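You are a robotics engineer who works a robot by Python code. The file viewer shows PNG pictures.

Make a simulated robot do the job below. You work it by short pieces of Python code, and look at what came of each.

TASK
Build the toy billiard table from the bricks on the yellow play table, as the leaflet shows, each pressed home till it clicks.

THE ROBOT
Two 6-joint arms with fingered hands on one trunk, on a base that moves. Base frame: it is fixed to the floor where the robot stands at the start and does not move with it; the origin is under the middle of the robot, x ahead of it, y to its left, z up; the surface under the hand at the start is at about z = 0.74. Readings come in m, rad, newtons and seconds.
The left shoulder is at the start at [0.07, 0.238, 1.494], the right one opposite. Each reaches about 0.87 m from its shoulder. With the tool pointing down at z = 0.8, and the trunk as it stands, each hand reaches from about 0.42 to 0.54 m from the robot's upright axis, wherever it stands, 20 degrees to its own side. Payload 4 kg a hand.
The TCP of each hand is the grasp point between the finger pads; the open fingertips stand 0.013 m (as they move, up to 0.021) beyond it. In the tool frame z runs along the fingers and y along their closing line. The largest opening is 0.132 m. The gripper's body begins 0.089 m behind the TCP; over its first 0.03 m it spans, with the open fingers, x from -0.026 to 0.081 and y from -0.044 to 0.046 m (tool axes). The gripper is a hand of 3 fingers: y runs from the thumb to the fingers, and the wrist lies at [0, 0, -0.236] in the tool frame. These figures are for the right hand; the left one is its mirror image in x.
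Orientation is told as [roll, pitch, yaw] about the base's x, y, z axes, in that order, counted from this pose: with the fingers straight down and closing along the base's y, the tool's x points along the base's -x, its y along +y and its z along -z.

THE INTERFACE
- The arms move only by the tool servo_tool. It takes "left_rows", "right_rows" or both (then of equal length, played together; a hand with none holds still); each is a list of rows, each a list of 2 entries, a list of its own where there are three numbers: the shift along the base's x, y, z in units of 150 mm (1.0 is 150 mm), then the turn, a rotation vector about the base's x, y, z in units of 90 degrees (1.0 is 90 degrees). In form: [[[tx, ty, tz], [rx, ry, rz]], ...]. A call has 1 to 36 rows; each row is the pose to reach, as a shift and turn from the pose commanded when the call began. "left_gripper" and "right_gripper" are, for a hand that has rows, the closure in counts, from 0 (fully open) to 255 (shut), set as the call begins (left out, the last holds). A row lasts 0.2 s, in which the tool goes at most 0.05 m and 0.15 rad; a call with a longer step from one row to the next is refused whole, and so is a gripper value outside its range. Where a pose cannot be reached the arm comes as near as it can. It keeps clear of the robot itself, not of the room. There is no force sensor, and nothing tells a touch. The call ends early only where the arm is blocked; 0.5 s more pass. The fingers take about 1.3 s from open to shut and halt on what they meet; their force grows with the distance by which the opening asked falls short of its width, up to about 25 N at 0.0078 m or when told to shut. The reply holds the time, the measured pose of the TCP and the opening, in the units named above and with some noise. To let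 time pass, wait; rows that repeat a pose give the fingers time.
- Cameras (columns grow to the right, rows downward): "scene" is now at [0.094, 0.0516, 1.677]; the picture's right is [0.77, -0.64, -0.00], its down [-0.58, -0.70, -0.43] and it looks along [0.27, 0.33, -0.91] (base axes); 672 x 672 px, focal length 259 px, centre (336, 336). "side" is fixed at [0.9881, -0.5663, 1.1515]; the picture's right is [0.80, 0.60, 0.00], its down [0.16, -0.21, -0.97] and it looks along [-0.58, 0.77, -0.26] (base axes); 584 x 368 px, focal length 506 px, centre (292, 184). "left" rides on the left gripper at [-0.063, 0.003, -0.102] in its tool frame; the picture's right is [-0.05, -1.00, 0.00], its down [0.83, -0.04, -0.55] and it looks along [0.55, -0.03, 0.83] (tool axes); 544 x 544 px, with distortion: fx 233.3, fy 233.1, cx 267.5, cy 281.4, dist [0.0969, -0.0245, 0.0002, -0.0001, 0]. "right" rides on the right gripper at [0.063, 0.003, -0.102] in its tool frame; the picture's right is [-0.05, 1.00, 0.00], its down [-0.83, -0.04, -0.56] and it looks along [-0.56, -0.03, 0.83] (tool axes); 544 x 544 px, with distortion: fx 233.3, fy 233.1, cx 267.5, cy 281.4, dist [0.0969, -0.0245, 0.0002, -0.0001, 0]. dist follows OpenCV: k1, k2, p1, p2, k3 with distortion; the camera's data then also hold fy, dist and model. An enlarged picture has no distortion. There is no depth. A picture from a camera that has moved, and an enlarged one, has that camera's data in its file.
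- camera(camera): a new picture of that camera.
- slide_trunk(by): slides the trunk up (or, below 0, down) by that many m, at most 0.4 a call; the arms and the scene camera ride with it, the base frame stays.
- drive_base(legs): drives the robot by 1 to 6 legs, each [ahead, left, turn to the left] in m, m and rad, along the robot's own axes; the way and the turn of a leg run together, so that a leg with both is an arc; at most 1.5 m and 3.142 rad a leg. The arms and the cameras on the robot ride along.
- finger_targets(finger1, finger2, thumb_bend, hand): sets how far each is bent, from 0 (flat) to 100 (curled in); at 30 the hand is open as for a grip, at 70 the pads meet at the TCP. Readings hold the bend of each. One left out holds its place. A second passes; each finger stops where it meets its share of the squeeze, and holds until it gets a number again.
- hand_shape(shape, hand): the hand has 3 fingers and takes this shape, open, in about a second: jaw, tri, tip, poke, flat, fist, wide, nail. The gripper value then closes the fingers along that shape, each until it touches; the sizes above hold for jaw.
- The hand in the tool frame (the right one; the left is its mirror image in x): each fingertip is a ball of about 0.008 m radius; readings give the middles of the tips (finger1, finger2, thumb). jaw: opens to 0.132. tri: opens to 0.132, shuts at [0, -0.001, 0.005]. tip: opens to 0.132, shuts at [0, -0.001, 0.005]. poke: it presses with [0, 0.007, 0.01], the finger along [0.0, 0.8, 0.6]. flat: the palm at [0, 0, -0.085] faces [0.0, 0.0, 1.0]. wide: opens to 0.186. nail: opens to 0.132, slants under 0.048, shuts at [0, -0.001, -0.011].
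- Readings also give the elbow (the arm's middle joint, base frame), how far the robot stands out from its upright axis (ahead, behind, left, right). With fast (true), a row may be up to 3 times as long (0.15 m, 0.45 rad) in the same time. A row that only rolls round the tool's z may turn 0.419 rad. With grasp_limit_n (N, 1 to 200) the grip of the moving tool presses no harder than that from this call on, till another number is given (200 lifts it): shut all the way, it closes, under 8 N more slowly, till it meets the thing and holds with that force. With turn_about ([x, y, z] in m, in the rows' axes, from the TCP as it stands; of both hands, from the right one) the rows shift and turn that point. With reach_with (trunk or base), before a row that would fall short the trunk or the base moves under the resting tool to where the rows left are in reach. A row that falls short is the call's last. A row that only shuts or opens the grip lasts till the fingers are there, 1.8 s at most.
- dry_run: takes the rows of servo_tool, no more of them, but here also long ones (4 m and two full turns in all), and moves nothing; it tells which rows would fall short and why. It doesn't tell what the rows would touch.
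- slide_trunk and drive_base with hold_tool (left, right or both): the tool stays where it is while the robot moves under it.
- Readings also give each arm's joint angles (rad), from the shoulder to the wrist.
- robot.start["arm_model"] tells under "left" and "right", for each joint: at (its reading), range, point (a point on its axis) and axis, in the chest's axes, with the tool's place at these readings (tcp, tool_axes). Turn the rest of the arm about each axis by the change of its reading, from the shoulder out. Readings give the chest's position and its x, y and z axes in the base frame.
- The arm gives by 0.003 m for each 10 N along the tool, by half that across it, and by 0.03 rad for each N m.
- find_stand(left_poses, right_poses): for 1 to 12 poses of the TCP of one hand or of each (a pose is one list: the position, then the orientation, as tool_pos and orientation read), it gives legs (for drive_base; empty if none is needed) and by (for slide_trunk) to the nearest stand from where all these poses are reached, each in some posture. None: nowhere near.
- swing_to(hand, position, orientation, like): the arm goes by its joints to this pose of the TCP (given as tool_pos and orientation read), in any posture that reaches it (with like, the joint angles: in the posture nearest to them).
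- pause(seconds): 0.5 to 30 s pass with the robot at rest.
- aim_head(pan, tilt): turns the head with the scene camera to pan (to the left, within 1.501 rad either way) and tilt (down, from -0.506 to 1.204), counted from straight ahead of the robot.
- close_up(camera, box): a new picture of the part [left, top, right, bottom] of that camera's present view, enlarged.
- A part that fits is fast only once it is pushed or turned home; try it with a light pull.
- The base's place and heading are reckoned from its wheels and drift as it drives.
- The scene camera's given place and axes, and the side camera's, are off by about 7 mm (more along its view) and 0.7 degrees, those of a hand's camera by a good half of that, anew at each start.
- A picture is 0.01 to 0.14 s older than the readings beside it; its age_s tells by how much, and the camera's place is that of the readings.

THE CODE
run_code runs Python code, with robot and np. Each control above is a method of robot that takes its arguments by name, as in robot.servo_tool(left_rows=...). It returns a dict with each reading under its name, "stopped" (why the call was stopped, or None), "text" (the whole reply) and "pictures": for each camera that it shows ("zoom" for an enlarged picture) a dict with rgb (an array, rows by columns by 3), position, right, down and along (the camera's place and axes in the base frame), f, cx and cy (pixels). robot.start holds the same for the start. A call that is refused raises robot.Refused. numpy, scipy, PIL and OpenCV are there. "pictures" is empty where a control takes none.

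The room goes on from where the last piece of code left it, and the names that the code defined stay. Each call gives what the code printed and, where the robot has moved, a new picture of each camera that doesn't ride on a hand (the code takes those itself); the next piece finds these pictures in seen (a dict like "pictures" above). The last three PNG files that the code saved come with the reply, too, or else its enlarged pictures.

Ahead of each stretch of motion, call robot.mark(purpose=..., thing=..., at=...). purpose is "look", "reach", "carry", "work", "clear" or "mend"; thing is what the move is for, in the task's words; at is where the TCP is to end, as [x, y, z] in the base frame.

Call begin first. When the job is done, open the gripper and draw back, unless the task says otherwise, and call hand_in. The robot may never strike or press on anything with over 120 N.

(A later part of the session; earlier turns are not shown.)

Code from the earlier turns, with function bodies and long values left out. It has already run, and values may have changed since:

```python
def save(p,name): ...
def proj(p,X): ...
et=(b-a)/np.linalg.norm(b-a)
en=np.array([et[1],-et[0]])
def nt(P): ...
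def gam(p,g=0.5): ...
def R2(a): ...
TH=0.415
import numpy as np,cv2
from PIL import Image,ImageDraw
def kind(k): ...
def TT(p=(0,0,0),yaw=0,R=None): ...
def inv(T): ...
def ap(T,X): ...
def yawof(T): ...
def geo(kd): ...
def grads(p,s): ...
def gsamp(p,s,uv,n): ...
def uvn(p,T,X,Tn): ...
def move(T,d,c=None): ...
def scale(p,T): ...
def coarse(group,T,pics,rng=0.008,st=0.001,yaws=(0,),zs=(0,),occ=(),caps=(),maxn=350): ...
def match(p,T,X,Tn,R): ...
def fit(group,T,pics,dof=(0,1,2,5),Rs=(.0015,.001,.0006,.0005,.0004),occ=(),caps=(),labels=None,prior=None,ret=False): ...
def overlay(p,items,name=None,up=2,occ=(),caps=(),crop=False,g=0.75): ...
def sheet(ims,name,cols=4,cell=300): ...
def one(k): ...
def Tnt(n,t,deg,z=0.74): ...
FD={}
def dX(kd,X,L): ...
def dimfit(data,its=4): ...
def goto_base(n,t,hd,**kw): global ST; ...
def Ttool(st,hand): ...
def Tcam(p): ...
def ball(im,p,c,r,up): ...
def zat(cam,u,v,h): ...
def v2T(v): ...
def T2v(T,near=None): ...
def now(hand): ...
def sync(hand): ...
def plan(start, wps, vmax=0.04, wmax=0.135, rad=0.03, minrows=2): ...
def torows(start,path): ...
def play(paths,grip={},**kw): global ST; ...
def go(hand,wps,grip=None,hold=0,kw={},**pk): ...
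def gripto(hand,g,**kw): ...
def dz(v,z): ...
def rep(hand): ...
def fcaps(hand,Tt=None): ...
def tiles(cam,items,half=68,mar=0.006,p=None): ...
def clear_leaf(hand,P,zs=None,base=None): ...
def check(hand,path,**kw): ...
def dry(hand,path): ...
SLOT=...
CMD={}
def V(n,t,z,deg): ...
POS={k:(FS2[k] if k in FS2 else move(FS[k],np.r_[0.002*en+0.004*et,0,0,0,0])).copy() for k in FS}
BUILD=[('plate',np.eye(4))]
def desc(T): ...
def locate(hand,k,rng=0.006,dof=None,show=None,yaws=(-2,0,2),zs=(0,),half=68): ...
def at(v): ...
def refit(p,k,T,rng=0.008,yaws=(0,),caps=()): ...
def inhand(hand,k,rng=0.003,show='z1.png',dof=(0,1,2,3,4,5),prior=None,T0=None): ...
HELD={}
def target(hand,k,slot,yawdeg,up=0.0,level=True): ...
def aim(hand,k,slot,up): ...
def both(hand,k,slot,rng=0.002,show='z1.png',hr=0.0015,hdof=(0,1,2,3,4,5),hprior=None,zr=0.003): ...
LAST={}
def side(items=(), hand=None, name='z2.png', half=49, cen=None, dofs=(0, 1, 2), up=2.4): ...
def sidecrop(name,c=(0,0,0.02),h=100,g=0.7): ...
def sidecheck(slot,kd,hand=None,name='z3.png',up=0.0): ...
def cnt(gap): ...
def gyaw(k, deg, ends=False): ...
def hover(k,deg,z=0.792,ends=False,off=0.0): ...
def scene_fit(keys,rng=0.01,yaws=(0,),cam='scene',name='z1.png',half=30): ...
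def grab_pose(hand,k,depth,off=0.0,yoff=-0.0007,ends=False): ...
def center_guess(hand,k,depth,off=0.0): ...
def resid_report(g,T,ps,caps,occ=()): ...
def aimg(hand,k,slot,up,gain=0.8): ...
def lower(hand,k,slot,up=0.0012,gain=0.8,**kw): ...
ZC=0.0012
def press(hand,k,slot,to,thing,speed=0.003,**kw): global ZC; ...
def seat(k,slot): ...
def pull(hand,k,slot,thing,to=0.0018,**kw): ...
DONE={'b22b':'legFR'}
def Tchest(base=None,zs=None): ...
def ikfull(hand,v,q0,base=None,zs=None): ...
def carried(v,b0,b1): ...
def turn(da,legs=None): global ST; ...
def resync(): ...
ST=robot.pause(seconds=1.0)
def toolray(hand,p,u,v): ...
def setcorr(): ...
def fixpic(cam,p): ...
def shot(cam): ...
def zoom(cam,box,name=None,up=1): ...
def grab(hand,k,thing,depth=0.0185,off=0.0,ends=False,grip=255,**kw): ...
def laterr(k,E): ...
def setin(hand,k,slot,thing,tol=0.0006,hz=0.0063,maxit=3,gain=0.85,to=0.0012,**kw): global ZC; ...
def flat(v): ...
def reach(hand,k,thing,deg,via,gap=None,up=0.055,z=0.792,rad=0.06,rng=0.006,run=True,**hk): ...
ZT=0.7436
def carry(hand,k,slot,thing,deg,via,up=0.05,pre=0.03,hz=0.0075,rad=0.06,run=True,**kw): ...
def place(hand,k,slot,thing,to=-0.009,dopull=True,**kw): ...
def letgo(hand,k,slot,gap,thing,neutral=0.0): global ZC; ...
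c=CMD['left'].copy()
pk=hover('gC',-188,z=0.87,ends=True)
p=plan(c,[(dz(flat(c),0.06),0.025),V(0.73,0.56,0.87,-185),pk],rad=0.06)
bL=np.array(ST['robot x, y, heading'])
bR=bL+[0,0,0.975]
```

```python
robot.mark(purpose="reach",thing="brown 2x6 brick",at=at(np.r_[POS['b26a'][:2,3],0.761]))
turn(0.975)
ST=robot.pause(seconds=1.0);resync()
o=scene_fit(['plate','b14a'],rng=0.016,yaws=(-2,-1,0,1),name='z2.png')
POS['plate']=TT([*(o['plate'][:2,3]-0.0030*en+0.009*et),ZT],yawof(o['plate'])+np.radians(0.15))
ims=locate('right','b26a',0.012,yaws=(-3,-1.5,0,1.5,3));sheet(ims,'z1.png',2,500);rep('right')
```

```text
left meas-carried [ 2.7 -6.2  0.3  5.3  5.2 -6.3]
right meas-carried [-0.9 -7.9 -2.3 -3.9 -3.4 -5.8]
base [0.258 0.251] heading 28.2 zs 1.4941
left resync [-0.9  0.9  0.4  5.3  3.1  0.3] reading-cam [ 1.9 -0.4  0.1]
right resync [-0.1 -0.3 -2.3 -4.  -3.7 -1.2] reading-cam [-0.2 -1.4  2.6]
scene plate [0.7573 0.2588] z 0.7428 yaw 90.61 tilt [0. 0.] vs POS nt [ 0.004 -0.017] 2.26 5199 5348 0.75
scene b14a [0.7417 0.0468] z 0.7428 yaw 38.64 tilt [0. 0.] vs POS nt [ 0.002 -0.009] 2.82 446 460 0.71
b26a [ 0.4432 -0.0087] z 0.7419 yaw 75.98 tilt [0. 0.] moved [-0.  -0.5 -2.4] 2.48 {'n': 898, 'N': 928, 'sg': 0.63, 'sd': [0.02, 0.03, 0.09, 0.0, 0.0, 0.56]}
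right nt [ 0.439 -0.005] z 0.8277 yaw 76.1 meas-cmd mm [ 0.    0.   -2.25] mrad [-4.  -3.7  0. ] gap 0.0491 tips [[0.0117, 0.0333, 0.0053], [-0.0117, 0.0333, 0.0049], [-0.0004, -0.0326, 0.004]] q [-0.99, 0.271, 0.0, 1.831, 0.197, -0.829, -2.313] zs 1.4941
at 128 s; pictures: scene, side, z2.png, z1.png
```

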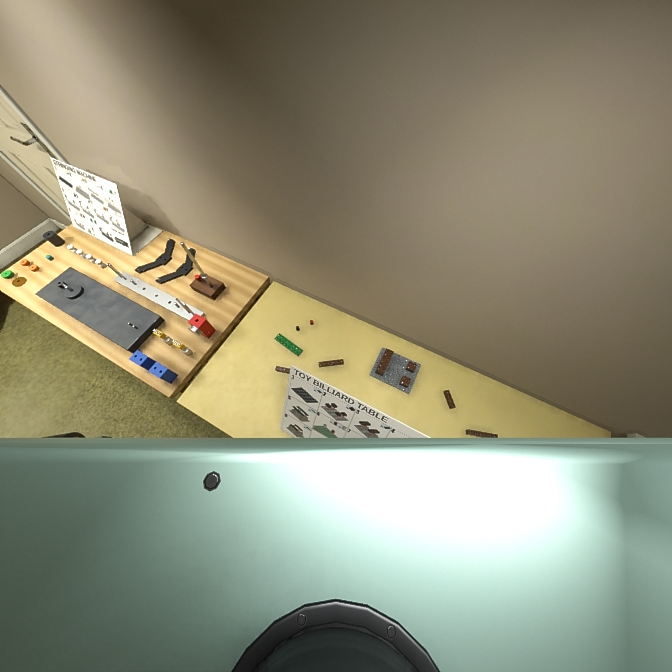

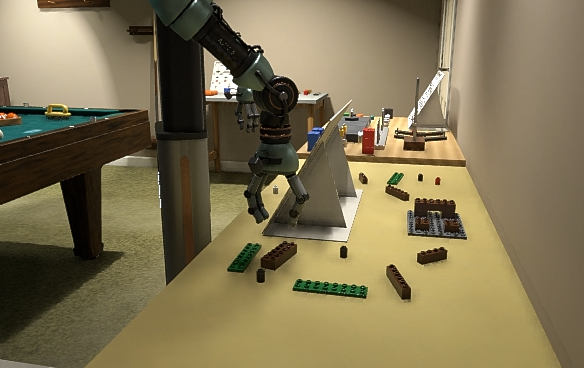

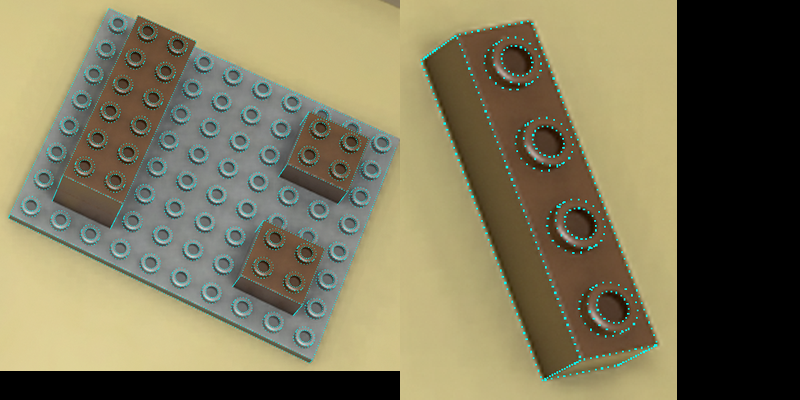

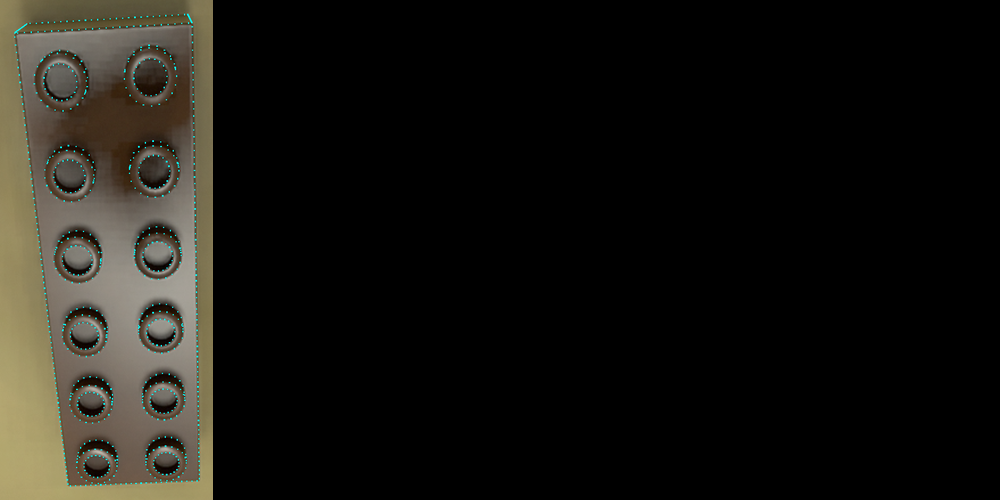

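```python
grab('right','b26a',"brown 2x6 brick",depth=0.0175)
p=carry('right','b26a','barR',"",0,[V(0.56,-0.04,0.83,52),V(0.68,0.03,0.84,25)],up=0.06,pre=0.04,run=False)
print(np.c_[[nt(x) for x in p],p[:,2].round(3),np.degrees(p[:,5]-TH).round()])
```

```text
right nt [ 0.443 -0.01 ] z 0.7594 yaw 76.1 meas-cmd mm [ 0.57 -0.86 -2.23] mrad [-4.3 -3.6  2.5] gap 0.0286 tips [[0.0116, 0.0206, 0.0057], [-0.012, 0.0207, 0.0055], [-0.0003, -0.022, 0.0029]] q [-0.812, 0.208, 0.0, 1.513, 0.222, -0.696, -2.424] zs 1.4941
in hand b26a pos mm [-0.26 -0.59 16.11] up in tool mrad [-6.3 24.8] yaw 0.04 2.44 {'n': 842, 'N': 896, 'sg': 0.62, 'sd': [0.03, 0.02, 0.03, 0.6, 1.35, 0.24]} | world [ 0.4434 -0.0094] z 0.7433 yaw 76.16 tilt [-27.6   9.5]
check right rows 19 ik err 0.000 arm clr 0.074 hand clr 0.032 qmin [-0.95  0.04  1.01] qmax [0.15 0.54 1.78]
[[ 4.42e-01 -9.00e-03  7.71e-01  7.60e+01]
 [ 4.42e-01 -9.00e-03  7.91e-01  7.60e+01]
 [ 4.50e-01 -1.10e-02  8.16e-01  7.40e+01]
 [ 4.84e-01 -2.00e-02  8.25e-01  6.80e+01]
 [ 5.21e-01 -2.90e-02  8.27e-01  6.00e+01]
 [ 5.57e-01 -3.00e-02  8.30e-01  5.20e+01]
 [ 5.92e-01 -2.00e-02  8.33e-01  4.50e+01]
 [ 6.26e-01 -2.00e-03  8.35e-01  3.70e+01]
 [ 6.57e-01  2.10e-02  8.38e-01  3.00e+01]
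 [ 6.83e-01  5.00e-02  8.39e-01  2.30e+01]
 [ 7.01e-01  8.50e-02  8.38e-01  1.80e+01]
 [ 7.16e-01  1.21e-01  8.37e-01  1.30e+01]
 [ 7.30e-01  1.58e-01  8.35e-01  9.00e+00]
 [ 7.44e-01  1.94e-01  8.34e-01  4.00e+00]
 [ 7.54e-01  2.18e-01  8.26e-01  1.00e+00]
 [ 7.55e-01  2.20e-01  8.14e-01  1.00e+00]
 [ 7.55e-01  2.20e-01  8.05e-01  1.00e+00]
 [ 7.55e-01  2.20e-01  7.97e-01  1.00e+00]
 [ 7.55e-01  2.20e-01  7.93e-01  1.00e+00]]
at 132 s; pictures: scene, side, z1.png
```

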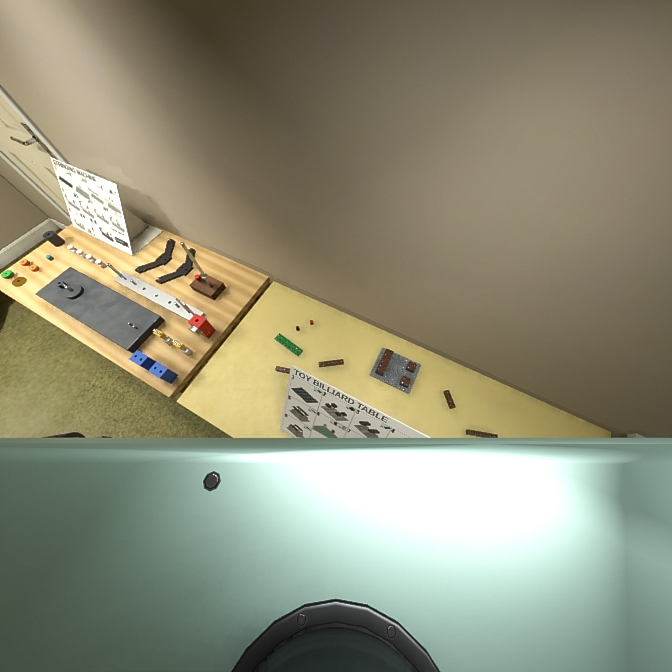

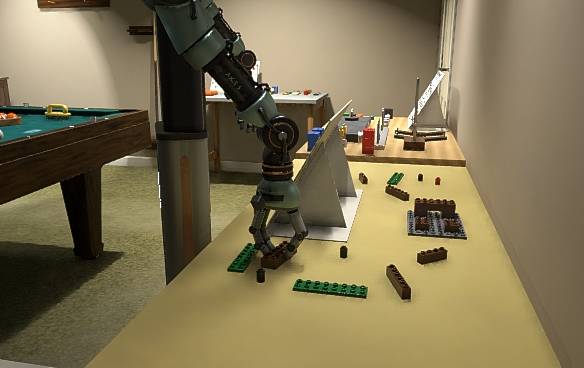

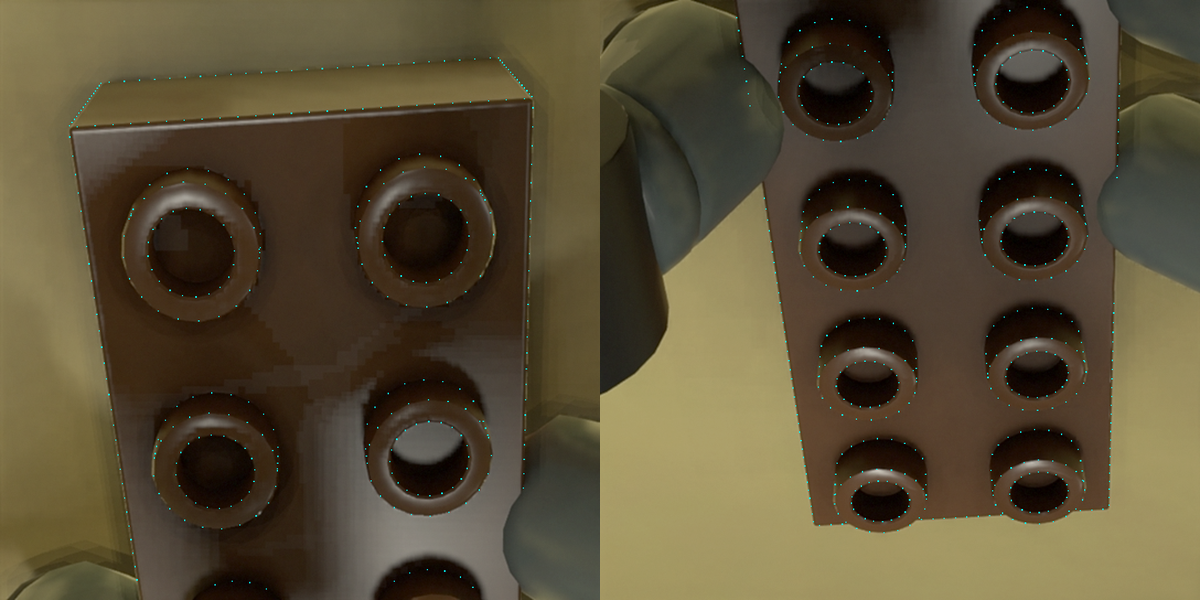

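```python
def place(hand,k,slot,thing,to=-0.009,dopull=True,**kw):
    ok=setin(hand,k,slot,thing,**kw);E=LAST['E']
    if not(E[2,3]<0.004 and laterr(k,E)<0.00045):print('NOT ENTERED');return False
    mk={a:b for a,b in kw.items() if a in('hdof','hprior','hr')}
    press(hand,k,slot,to,thing,**mk);E=seat(k,slot)
    if E[2,3]>0.0002 or np.linalg.norm(E[:2,2])*geo(kind(k))[0]>0.0002:print('NOT HOME');return False
    if dopull:E=pull(hand,k,slot,thing,**mk)
    return E[2,3]<0.00025
E=carry('right','b26a','barR',"brown 2x6 brick",0,[V(0.56,-0.04,0.83,52),V(0.68,0.03,0.84,25)],up=0.06,pre=0.04)
if laterr('b26a',E)<0.005: ok=place('right','b26a','barR',"brown 2x6 brick",to=-0.016,gain=0.82,tol=0.0008);print(ok)
```

```text
check right rows 19 ik err 0.000 arm clr 0.074 hand clr 0.032 qmin [-0.95  0.04  1.01] qmax [0.15 0.54 1.78]
plate [0.7535 0.2669] z 0.7439 yaw 90.83 tilt [ 0.5 -0.6] moved [-0.32 -1.2   0.3 ] 2774 2925 0.55 | held [-0.26 -0.69 16.39] slip [-0.   -0.1   0.27] 858 894 0.61 [0.02, 0.02, 0.03, 1.15, 0.73, 0.25]
  >>> part in slot frame: xyz mm [-4.14 -1.13  6.85] yaw 0.08 tilt mrad [ 5.6 -7.2]  tool meas-cmd [ 2.89  1.66 -0.1  -3.1  -5.65  2.22]
plate [0.7518 0.2671] z 0.7423 yaw 90.93 tilt [ 0.4 -0.6] moved [-1.69 -0.49 -1.58] 2733 2876 0.51 | held [-0.26 -0.74 16.36] slip [ 0.   -0.05 -0.02] 849 894 0.56 [0.02, 0.02, 0.03, 1.11, 0.71, 0.23]
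  >>> part in slot frame: xyz mm [-0.64  0.37  5.53] yaw 0.06 tilt mrad [2.1 1.8]  tool meas-cmd [ 1.41  0.67 -2.47 -2.55 -5.4   5.25]
plate [0.7521 0.2671] z 0.7450 yaw 90.82 tilt [ 2.5 -0.4] moved [0.28 0.1  2.71] 2755 2895 0.57 | held [-0.23 -0.76 16.11] slip [ 0.04 -0.01 -0.26] 848 892 0.66 [0.03, 0.03, 0.03, 1.29, 0.83, 0.27]
  >>> part in slot frame: xyz mm [ 0.08 -0.06  3.62] yaw -0.10 tilt mrad [1.6 1. ]  tool meas-cmd [ 1.43  0.78  2.42 -0.77 -7.94  3.26]
plate [0.753  0.2668] z 0.7441 yaw 90.82 tilt [ 1.1 -1.9] moved [ 0.96  0.09 -0.94] 2629 2792 0.58 | held [ 0.22 -1.25 13.12] slip [ 0.45 -0.49 -2.99] 847 887 0.6 [0.02, 0.02, 0.03, 1.14, 0.7, 0.24]
  >>> part in slot frame: xyz mm [-0.03 -0.04  0.07] yaw -0.11 tilt mrad [ 1.3 -1.4]  tool meas-cmd [  2.62   1.56  12.09  -1.1  -12.23   0.28]
  seat: z 0.11 mm tilt [ 0.8 -3.9] 845 0.99
plate [0.7526 0.2656] z 0.7454 yaw 90.66 tilt [ 3.5 31. ] moved [ 0.13 -1.22  1.32] 2734 2841 0.55 | held [-0.13 -1.05 15.17] slip [-0.36  0.2   2.05] 853 902 0.67 [0.02, 0.03, 0.03, 1.33, 0.8, 0.28]
  >>> part in slot frame: xyz mm [-0.06 -0.05  0.07] yaw -0.08 tilt mrad [ 1.2 -1.9]  tool meas-cmd [ 2.19  0.88 -1.49 -8.26 -3.1  -0.28]
  seat: z 0.13 mm tilt [ 0.6 -4.3] 855 0.91
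True
at 142 s; pictures: scene, side, z1.png
```

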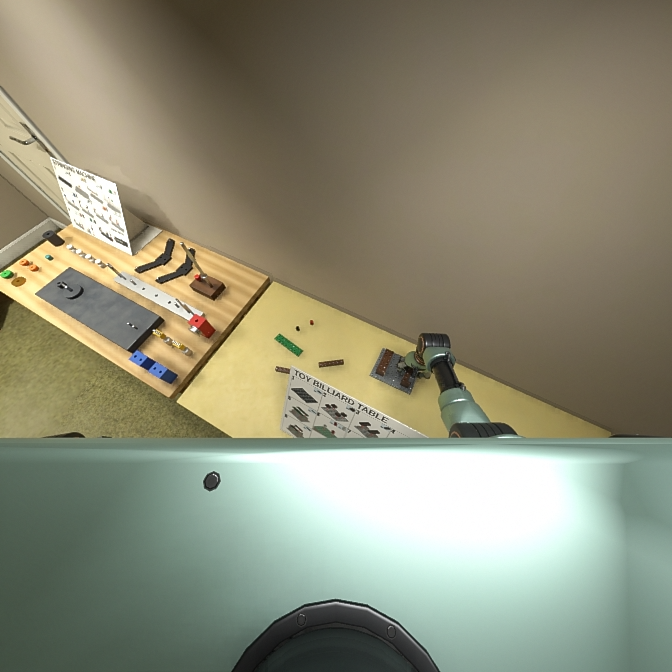

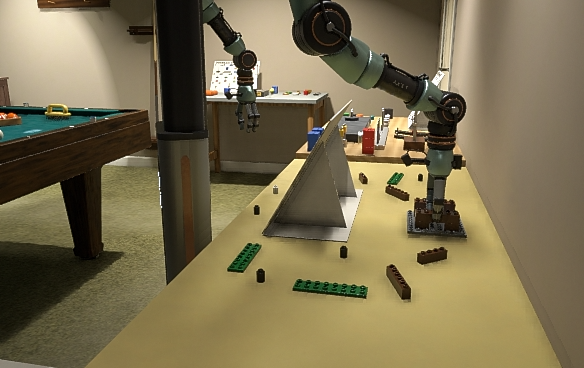

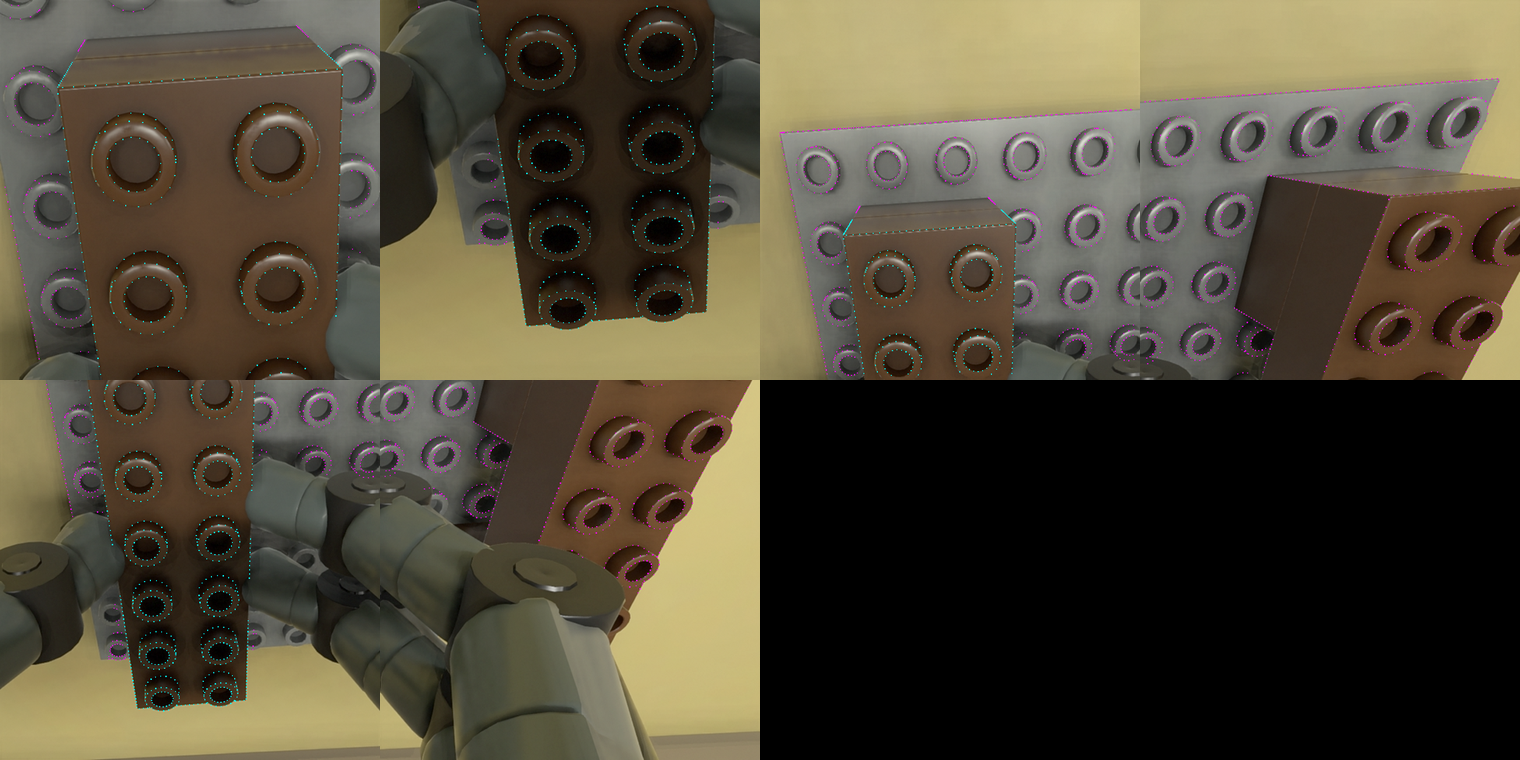

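```python
letgo('right','b26a','barR',0.047,"brown 2x6 brick",neutral=-0.001)
POS['gB']=TT([*POS['gB'][:2,3],ZT],yawof(POS['gB']))
c=CMD['right'].copy();v=hover('gB',90,z=0.782,ends=True);print(nt(v),np.degrees(v[5]-TH))
p=plan(c,[(dz(flat(c),0.055),0.025),V(0.70,0.02,0.84,45),dz(v,0.035),(v,0.015)],rad=0.06);check('right',p);dry('right',p)
robot.mark(purpose="reach",thing="green 2x8 plate",at=at(dz(v,-0.029)))
play({'right':np.vstack([p,p[-1:],p[-1:]])},{'right':0});rep('right')
locate('right','gB',0.005,show='z1.png',zs=(-.002,0,.002));save(shot('right'),'z2.png')
```

```text
[ 0.559 -0.115] 89.93271851026289
check right rows 17 ik err 0.000 arm clr 0.072 hand clr 0.111 qmin [-0.82  0.04  1.04] qmax [0.13 0.68 1.59]
every row is in reach
right fingertips at the last pose, as now bent (base frame): [[0.535, 0.096, 0.776], [0.526, 0.118, 0.776], [0.59, 0.133, 0.778]]
right nt [ 0.561 -0.115] z 0.7819 yaw 90.0 meas-cmd mm [ 1.59  0.77 -0.08] mrad [-4.7 -4.8  0.4] gap 0.1315 tips [[0.0122, 0.0744, 0.0051], [-0.0114, 0.0735, 0.0046], [0.0001, -0.0758, 0.0041]] q [-0.721, 0.586, 0.0, 1.388, 0.702, -0.696, -2.808] zs 1.493
gB [ 0.5617 -0.1171] z 0.7436 yaw -0.40 tilt [0. 0.] moved [ 3.3 -0.9  0. ] 2.94 {'n': 1146, 'N': 1250, 'sg': 0.7, 'sd': [0.01, 0.02, 0.03, 0.0, 0.0, 0.26]}
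at 149 s; pictures: scene, side, z1.png, z2.png
```

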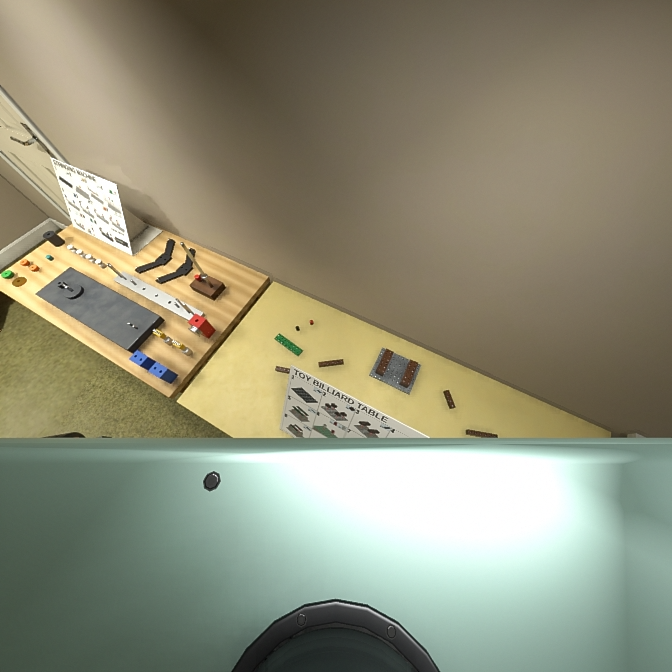

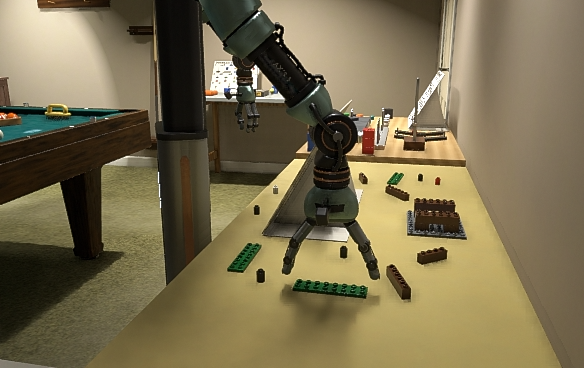

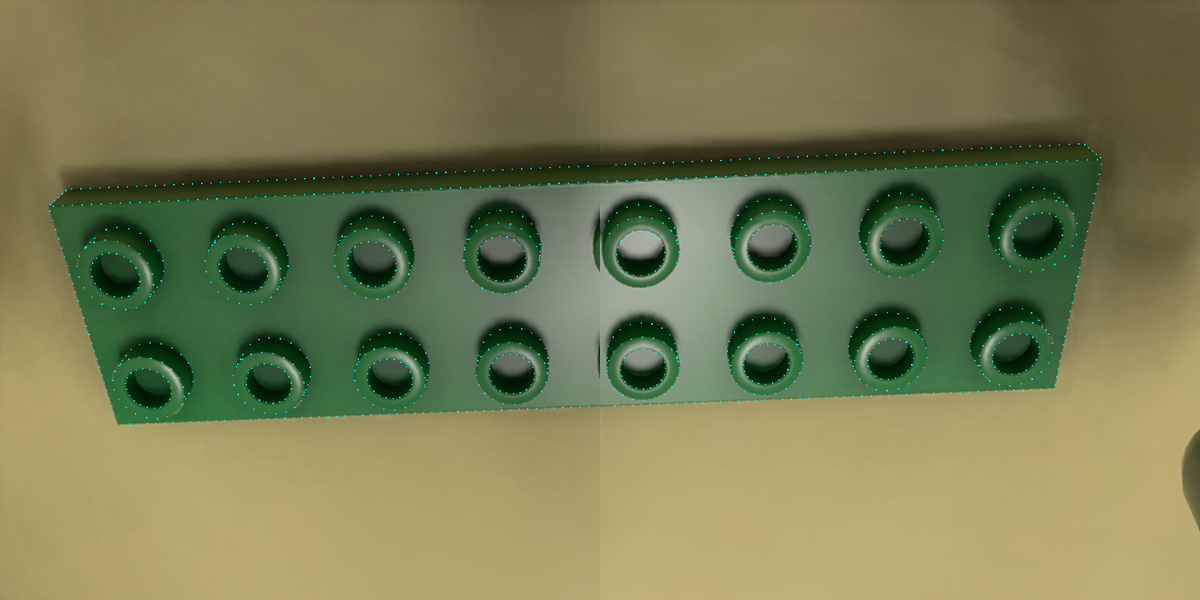

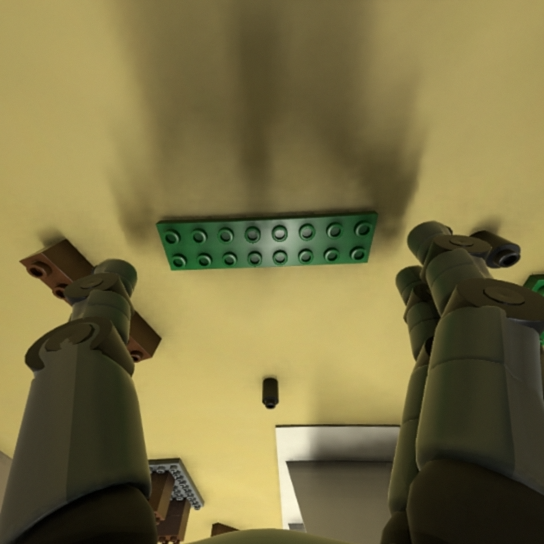

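```python
o=scene_fit(['plate'],rng=0.004,yaws=(-1,0,1),name=None)
v=grab_pose('right','gB',0.0100,ends=True);m=T2v(now('right'),CMD['right'][5]);v[3:5]=-(m-CMD['right'])[3:5]
robot.mark(purpose="reach",thing="green 2x8 plate",at=at(v))
go('right',[(dz(v,0.016),0.01),(v,0.006)],rad=0.005,hold=1);rep('right')
inhand('right','gB',T0=POS['gB'],rng=0.003)
D_=seen['side'];u,v_=proj(D_,POS['gB'][:3,3]+[0,0,.01])[0];za=zat('side',u,v_,55);gam(za,.7).resize((1168,736),Image.BICUBIC).save('z2.png')
```

```text
scene plate [0.7557 0.2587] z 0.7428 yaw 91.35 tilt [0. 0.] vs POS nt [ 0.003 -0.007] 0.65 4107 5303 1.42
right nt [ 0.561 -0.118] z 0.7528 yaw 89.4 meas-cmd mm [ 1.84 -0.59 -0.92] mrad [ 0.9 -6.4 -3.3] gap 0.1315 tips [[0.0122, 0.0744, 0.0051], [-0.0114, 0.0735, 0.0046], [0.0001, -0.0758, 0.0041]] q [-0.623, 0.524, 0.0, 1.227, 0.719, -0.668, -2.916] zs 1.493
in hand gB pos mm [-0.36 -1.41  9.35] up in tool mrad [-3.7  3.3] yaw -89.77 2.59 {'n': 1194, 'N': 1257, 'sg': 0.76, 'sd': [0.01, 0.02, 0.02, 0.96, 0.62, 0.36]} | world [ 0.5621 -0.118 ] z 0.7434 yaw -0.38 tilt [2.4 2. ]
at 150 s; pictures: scene, side, z1.png, z2.png
```

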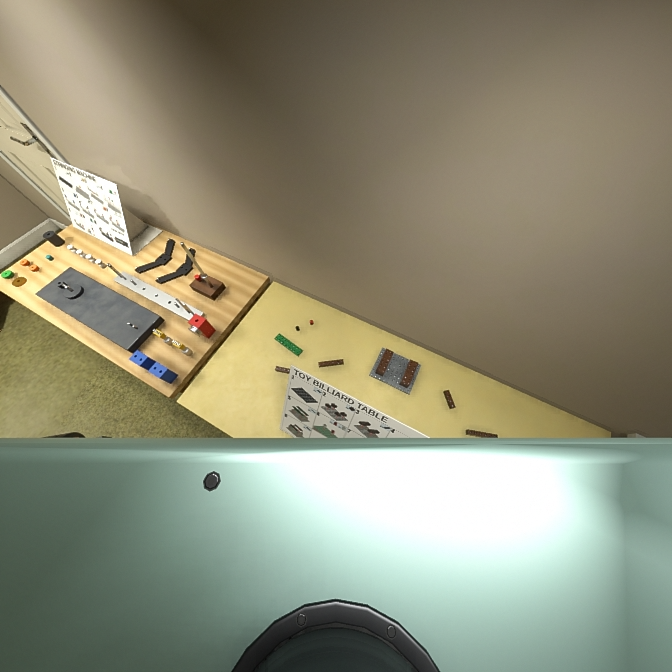

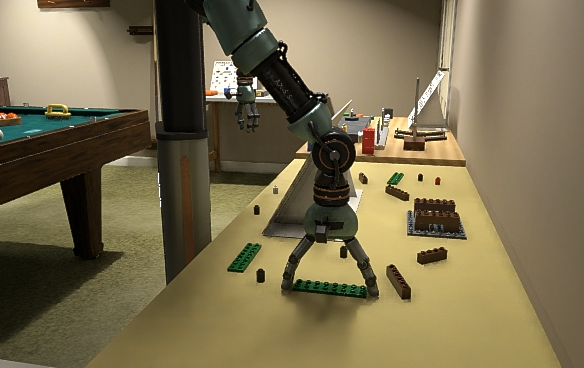

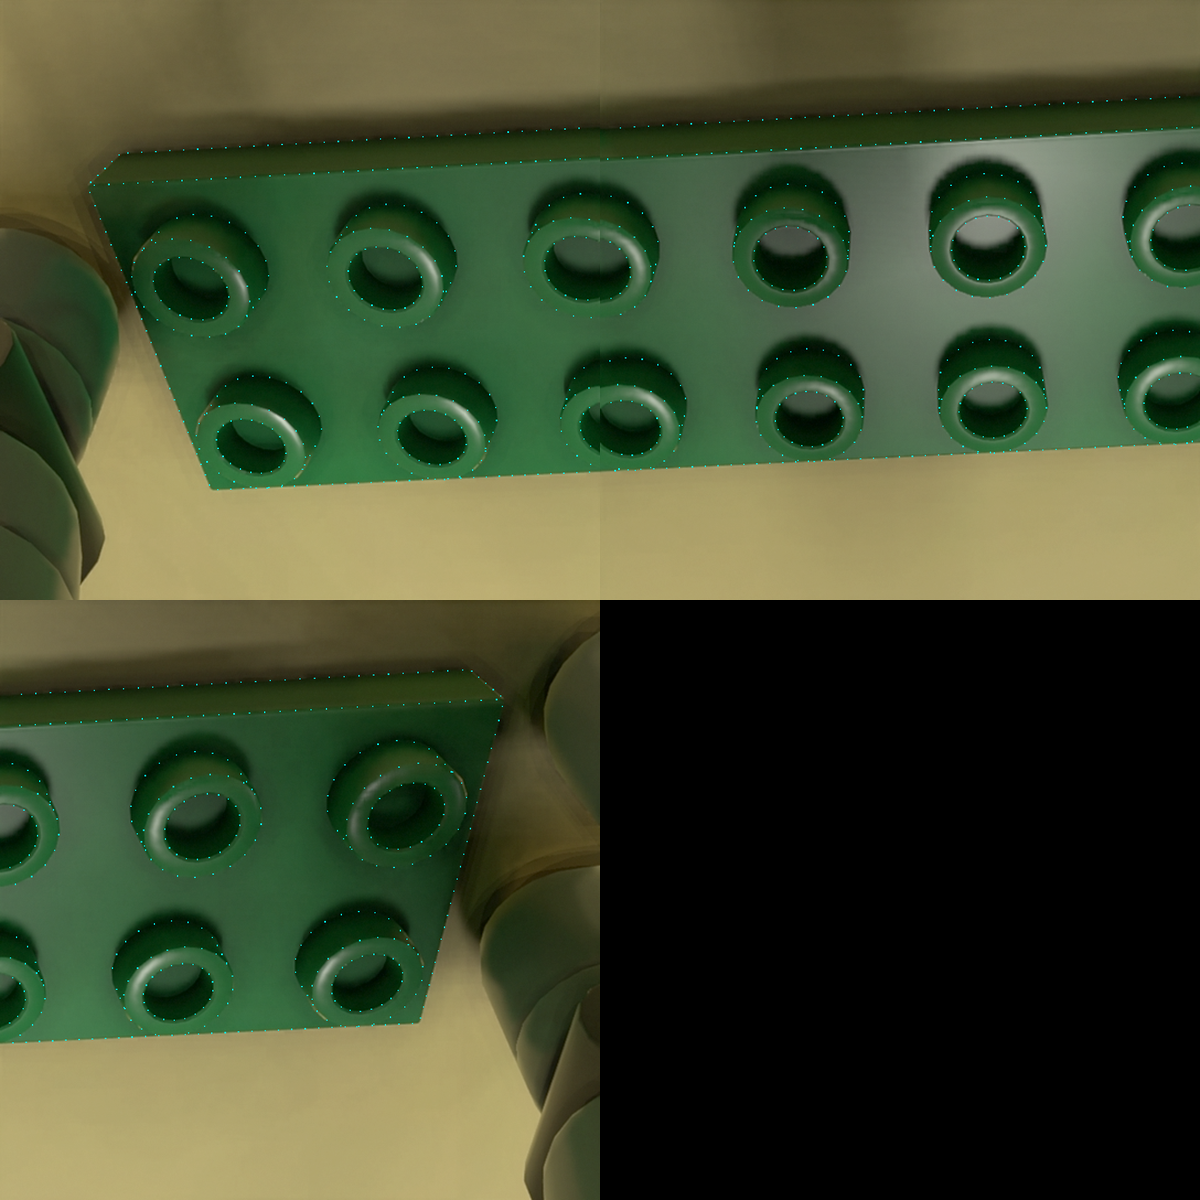

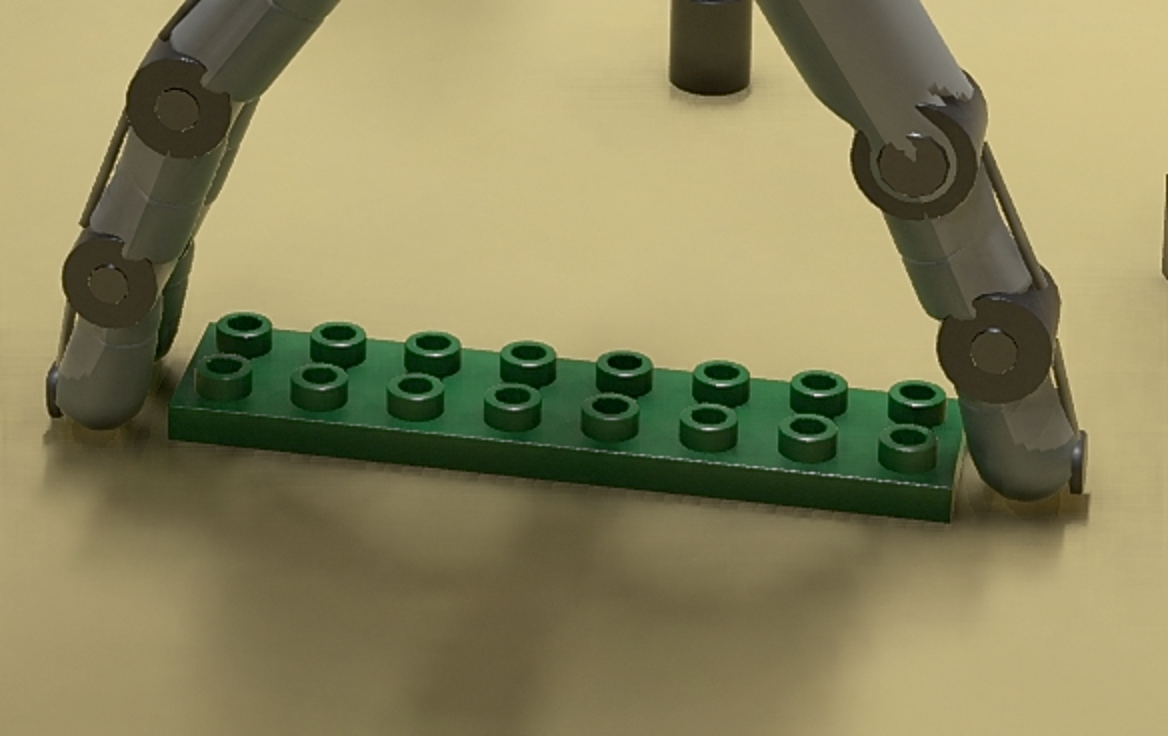

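```python
v=dz(CMD['right'],-0.0015)
go('right',[(v,0.003)]);gripto('right',255);rep('right')
HELD['right'][2,3]-=0.001
inhand('right','gB',rng=0.002,show=None)
za=zat('side',u,v_,55);gam(za,.7).resize((1168,736),Image.BICUBIC).save('z2.png')
robot.mark(purpose="carry",thing="green 2x8 plate",at=at(dz(v,0.02)))
go('right',[(dz(v,0.02),0.008)]);rep('right')
inhand('right','gB',rng=0.002,show=None)
za=zat('side',u,v_-8,55);gam(za,.7).resize((1168,736),Image.BICUBIC).save('z3.png')
```

```text
right nt [ 0.56  -0.117] z 0.7510 yaw 89.5 meas-cmd mm [ 0.49  0.1  -1.25] mrad [-2.  -7.5 -1.9] gap 0.122 tips [[0.0124, 0.0702, 0.0051], [-0.0127, 0.0689, 0.0055], [0.0002, -0.0733, 0.0038]] q [-0.616, 0.522, 0.0, 1.22, 0.719, -0.668, -2.922] zs 1.493
in hand gB pos mm [-0.14 -1.85  7.91] up in tool mrad [-3.8  1.7] yaw -89.87 2.77 {'n': 1171, 'N': 1237, 'sg': 0.77, 'sd': [0.01, 0.02, 0.02, 0.98, 0.68, 0.39]} | world [ 0.5616 -0.1171] z 0.7430 yaw -0.41 tilt [1.  1.1]
right nt [ 0.561 -0.117] z 0.7725 yaw 89.4 meas-cmd mm [1.18 1.13 0.33] mrad [-0.3 -7.3 -2.7] gap 0.0851 tips [[0.0119, 0.0499, 0.0065], [-0.0117, 0.0501, 0.0059], [0.0014, -0.0489, 0.004]] q [-0.688, 0.567, 0.0, 1.337, 0.707, -0.696, -2.836] zs 1.493
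in hand gB pos mm [-2.07 -0.27  5.75] up in tool mrad [ 38.6 -59.7] yaw -86.66 0.05 {'n': 130, 'N': 887, 'sg': 2.25, 'sd': [0.17, 0.26, 0.39, 23.46, 16.71, 7.22]} | world [ 0.5611 -0.1145] z 0.7667 yaw 2.77 tilt [ 63.9 -41.8]
at 154 s; pictures: scene, side, z2.png, z3.png
```

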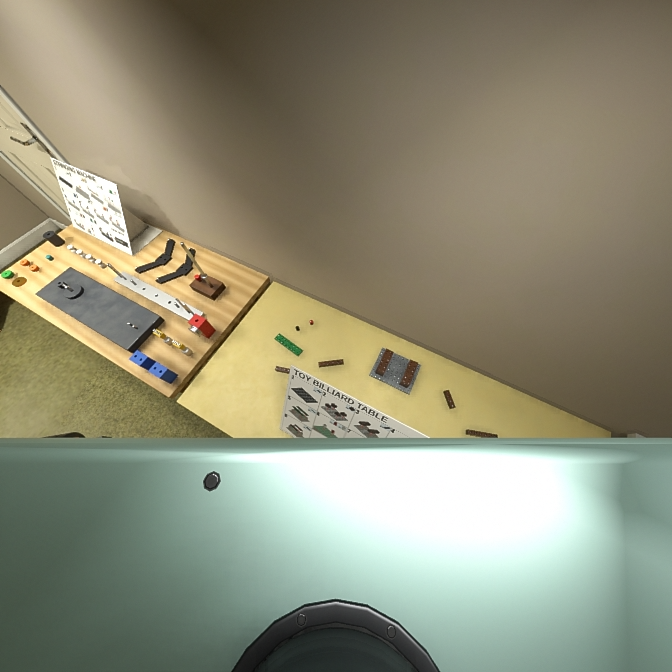

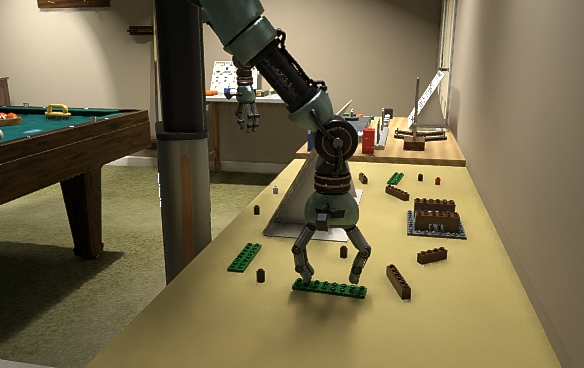

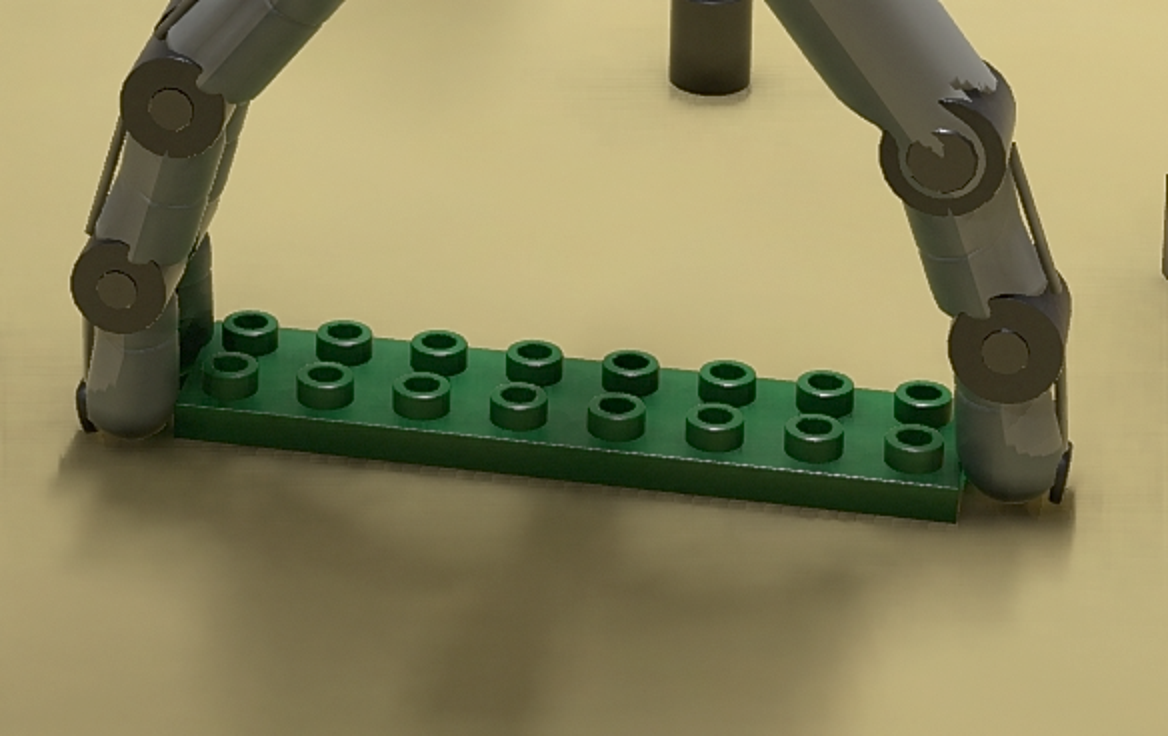

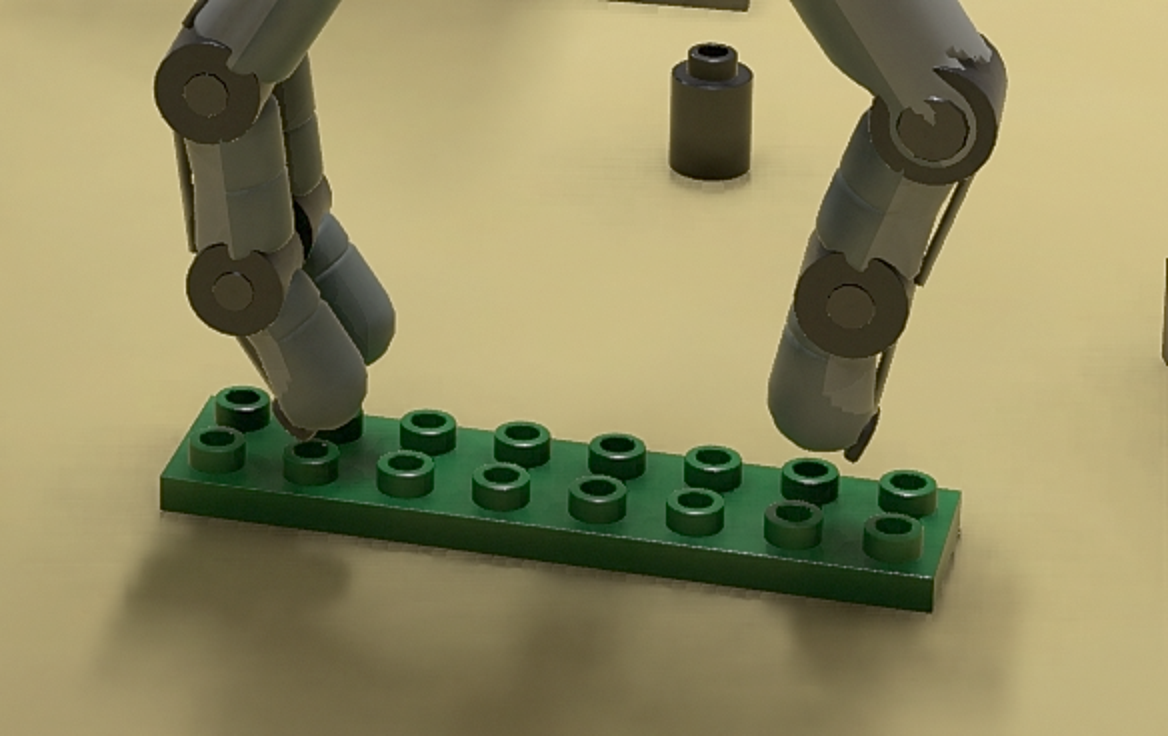

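```python
robot.mark(purpose="mend",thing="green 2x8 plate",at=at(CMD['right']))
gripto('right',0);rep('right')
POS['gB']=TT([*POS['gB'][:2,3],ZT],yawof(POS['gB']))
locate('right','gB',0.008,show='z1.png',yaws=range(-10,11,2),zs=(-.002,0,.002));locate('right','gB',0.001,show='z1.png')
za=zat('side',u,v_-8,55);Tg,s_=refit(za,'gB',FD['gB'],0.008,range(-10,11,2));print(desc(Tg),s_)
Tg,i=fit(one('gB'),Tg,[za],dof=(0,1,2,5));print(desc(Tg),i)
Tt=Tg@inv(POS['gB'])@now('right');im=overlay(za,[(one('gB'),Tg)],up=2)
for c in ap(Tt,np.array(ST['right_fingertips'])):ball(im,za,c,0.008,2)
im.save('z2.png')
```

```text
right nt [ 0.561 -0.117] z 0.7723 yaw 89.4 meas-cmd mm [1.06 0.91 0.13] mrad [ 0.2 -7.3 -3.2] gap 0.1316 tips [[0.0122, 0.0742, 0.0054], [-0.0119, 0.074, 0.0046], [-0.0002, -0.0758, 0.0041]] q [-0.688, 0.567, 0.0, 1.337, 0.707, -0.696, -2.838] zs 1.493
gB [ 0.5595 -0.1161] z 0.7432 yaw -3.59 tilt [0. 0.] moved [-2.4 -0.  -0.4] 2.51 {'n': 1144, 'N': 1259, 'sg': 0.59, 'sd': [0.01, 0.02, 0.03, 0.0, 0.0, 0.25]}
gB [ 0.5595 -0.1161] z 0.7432 yaw -3.59 tilt [0. 0.] moved [-0.  0.  0.] 0 {'n': 1158, 'N': 1259, 'sg': 0.74, 'sd': [0.01, 0.02, 0.03, 0.0, 0.0, 0.27]}
[ 0.5572 -0.1145] z 0.7400 yaw -3.02 tilt [0. 0.] 2.835842901049102
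[ 0.558  -0.1195] z 0.7426 yaw -3.11 tilt [0. 0.] {'n': 1151, 'N': 1223, 'sg': 0.52, 'sd': [0.21, 0.34, 0.2, 0.0, 0.0, 0.86]}
at 155 s; pictures: scene, side, z1.png, z2.png
```

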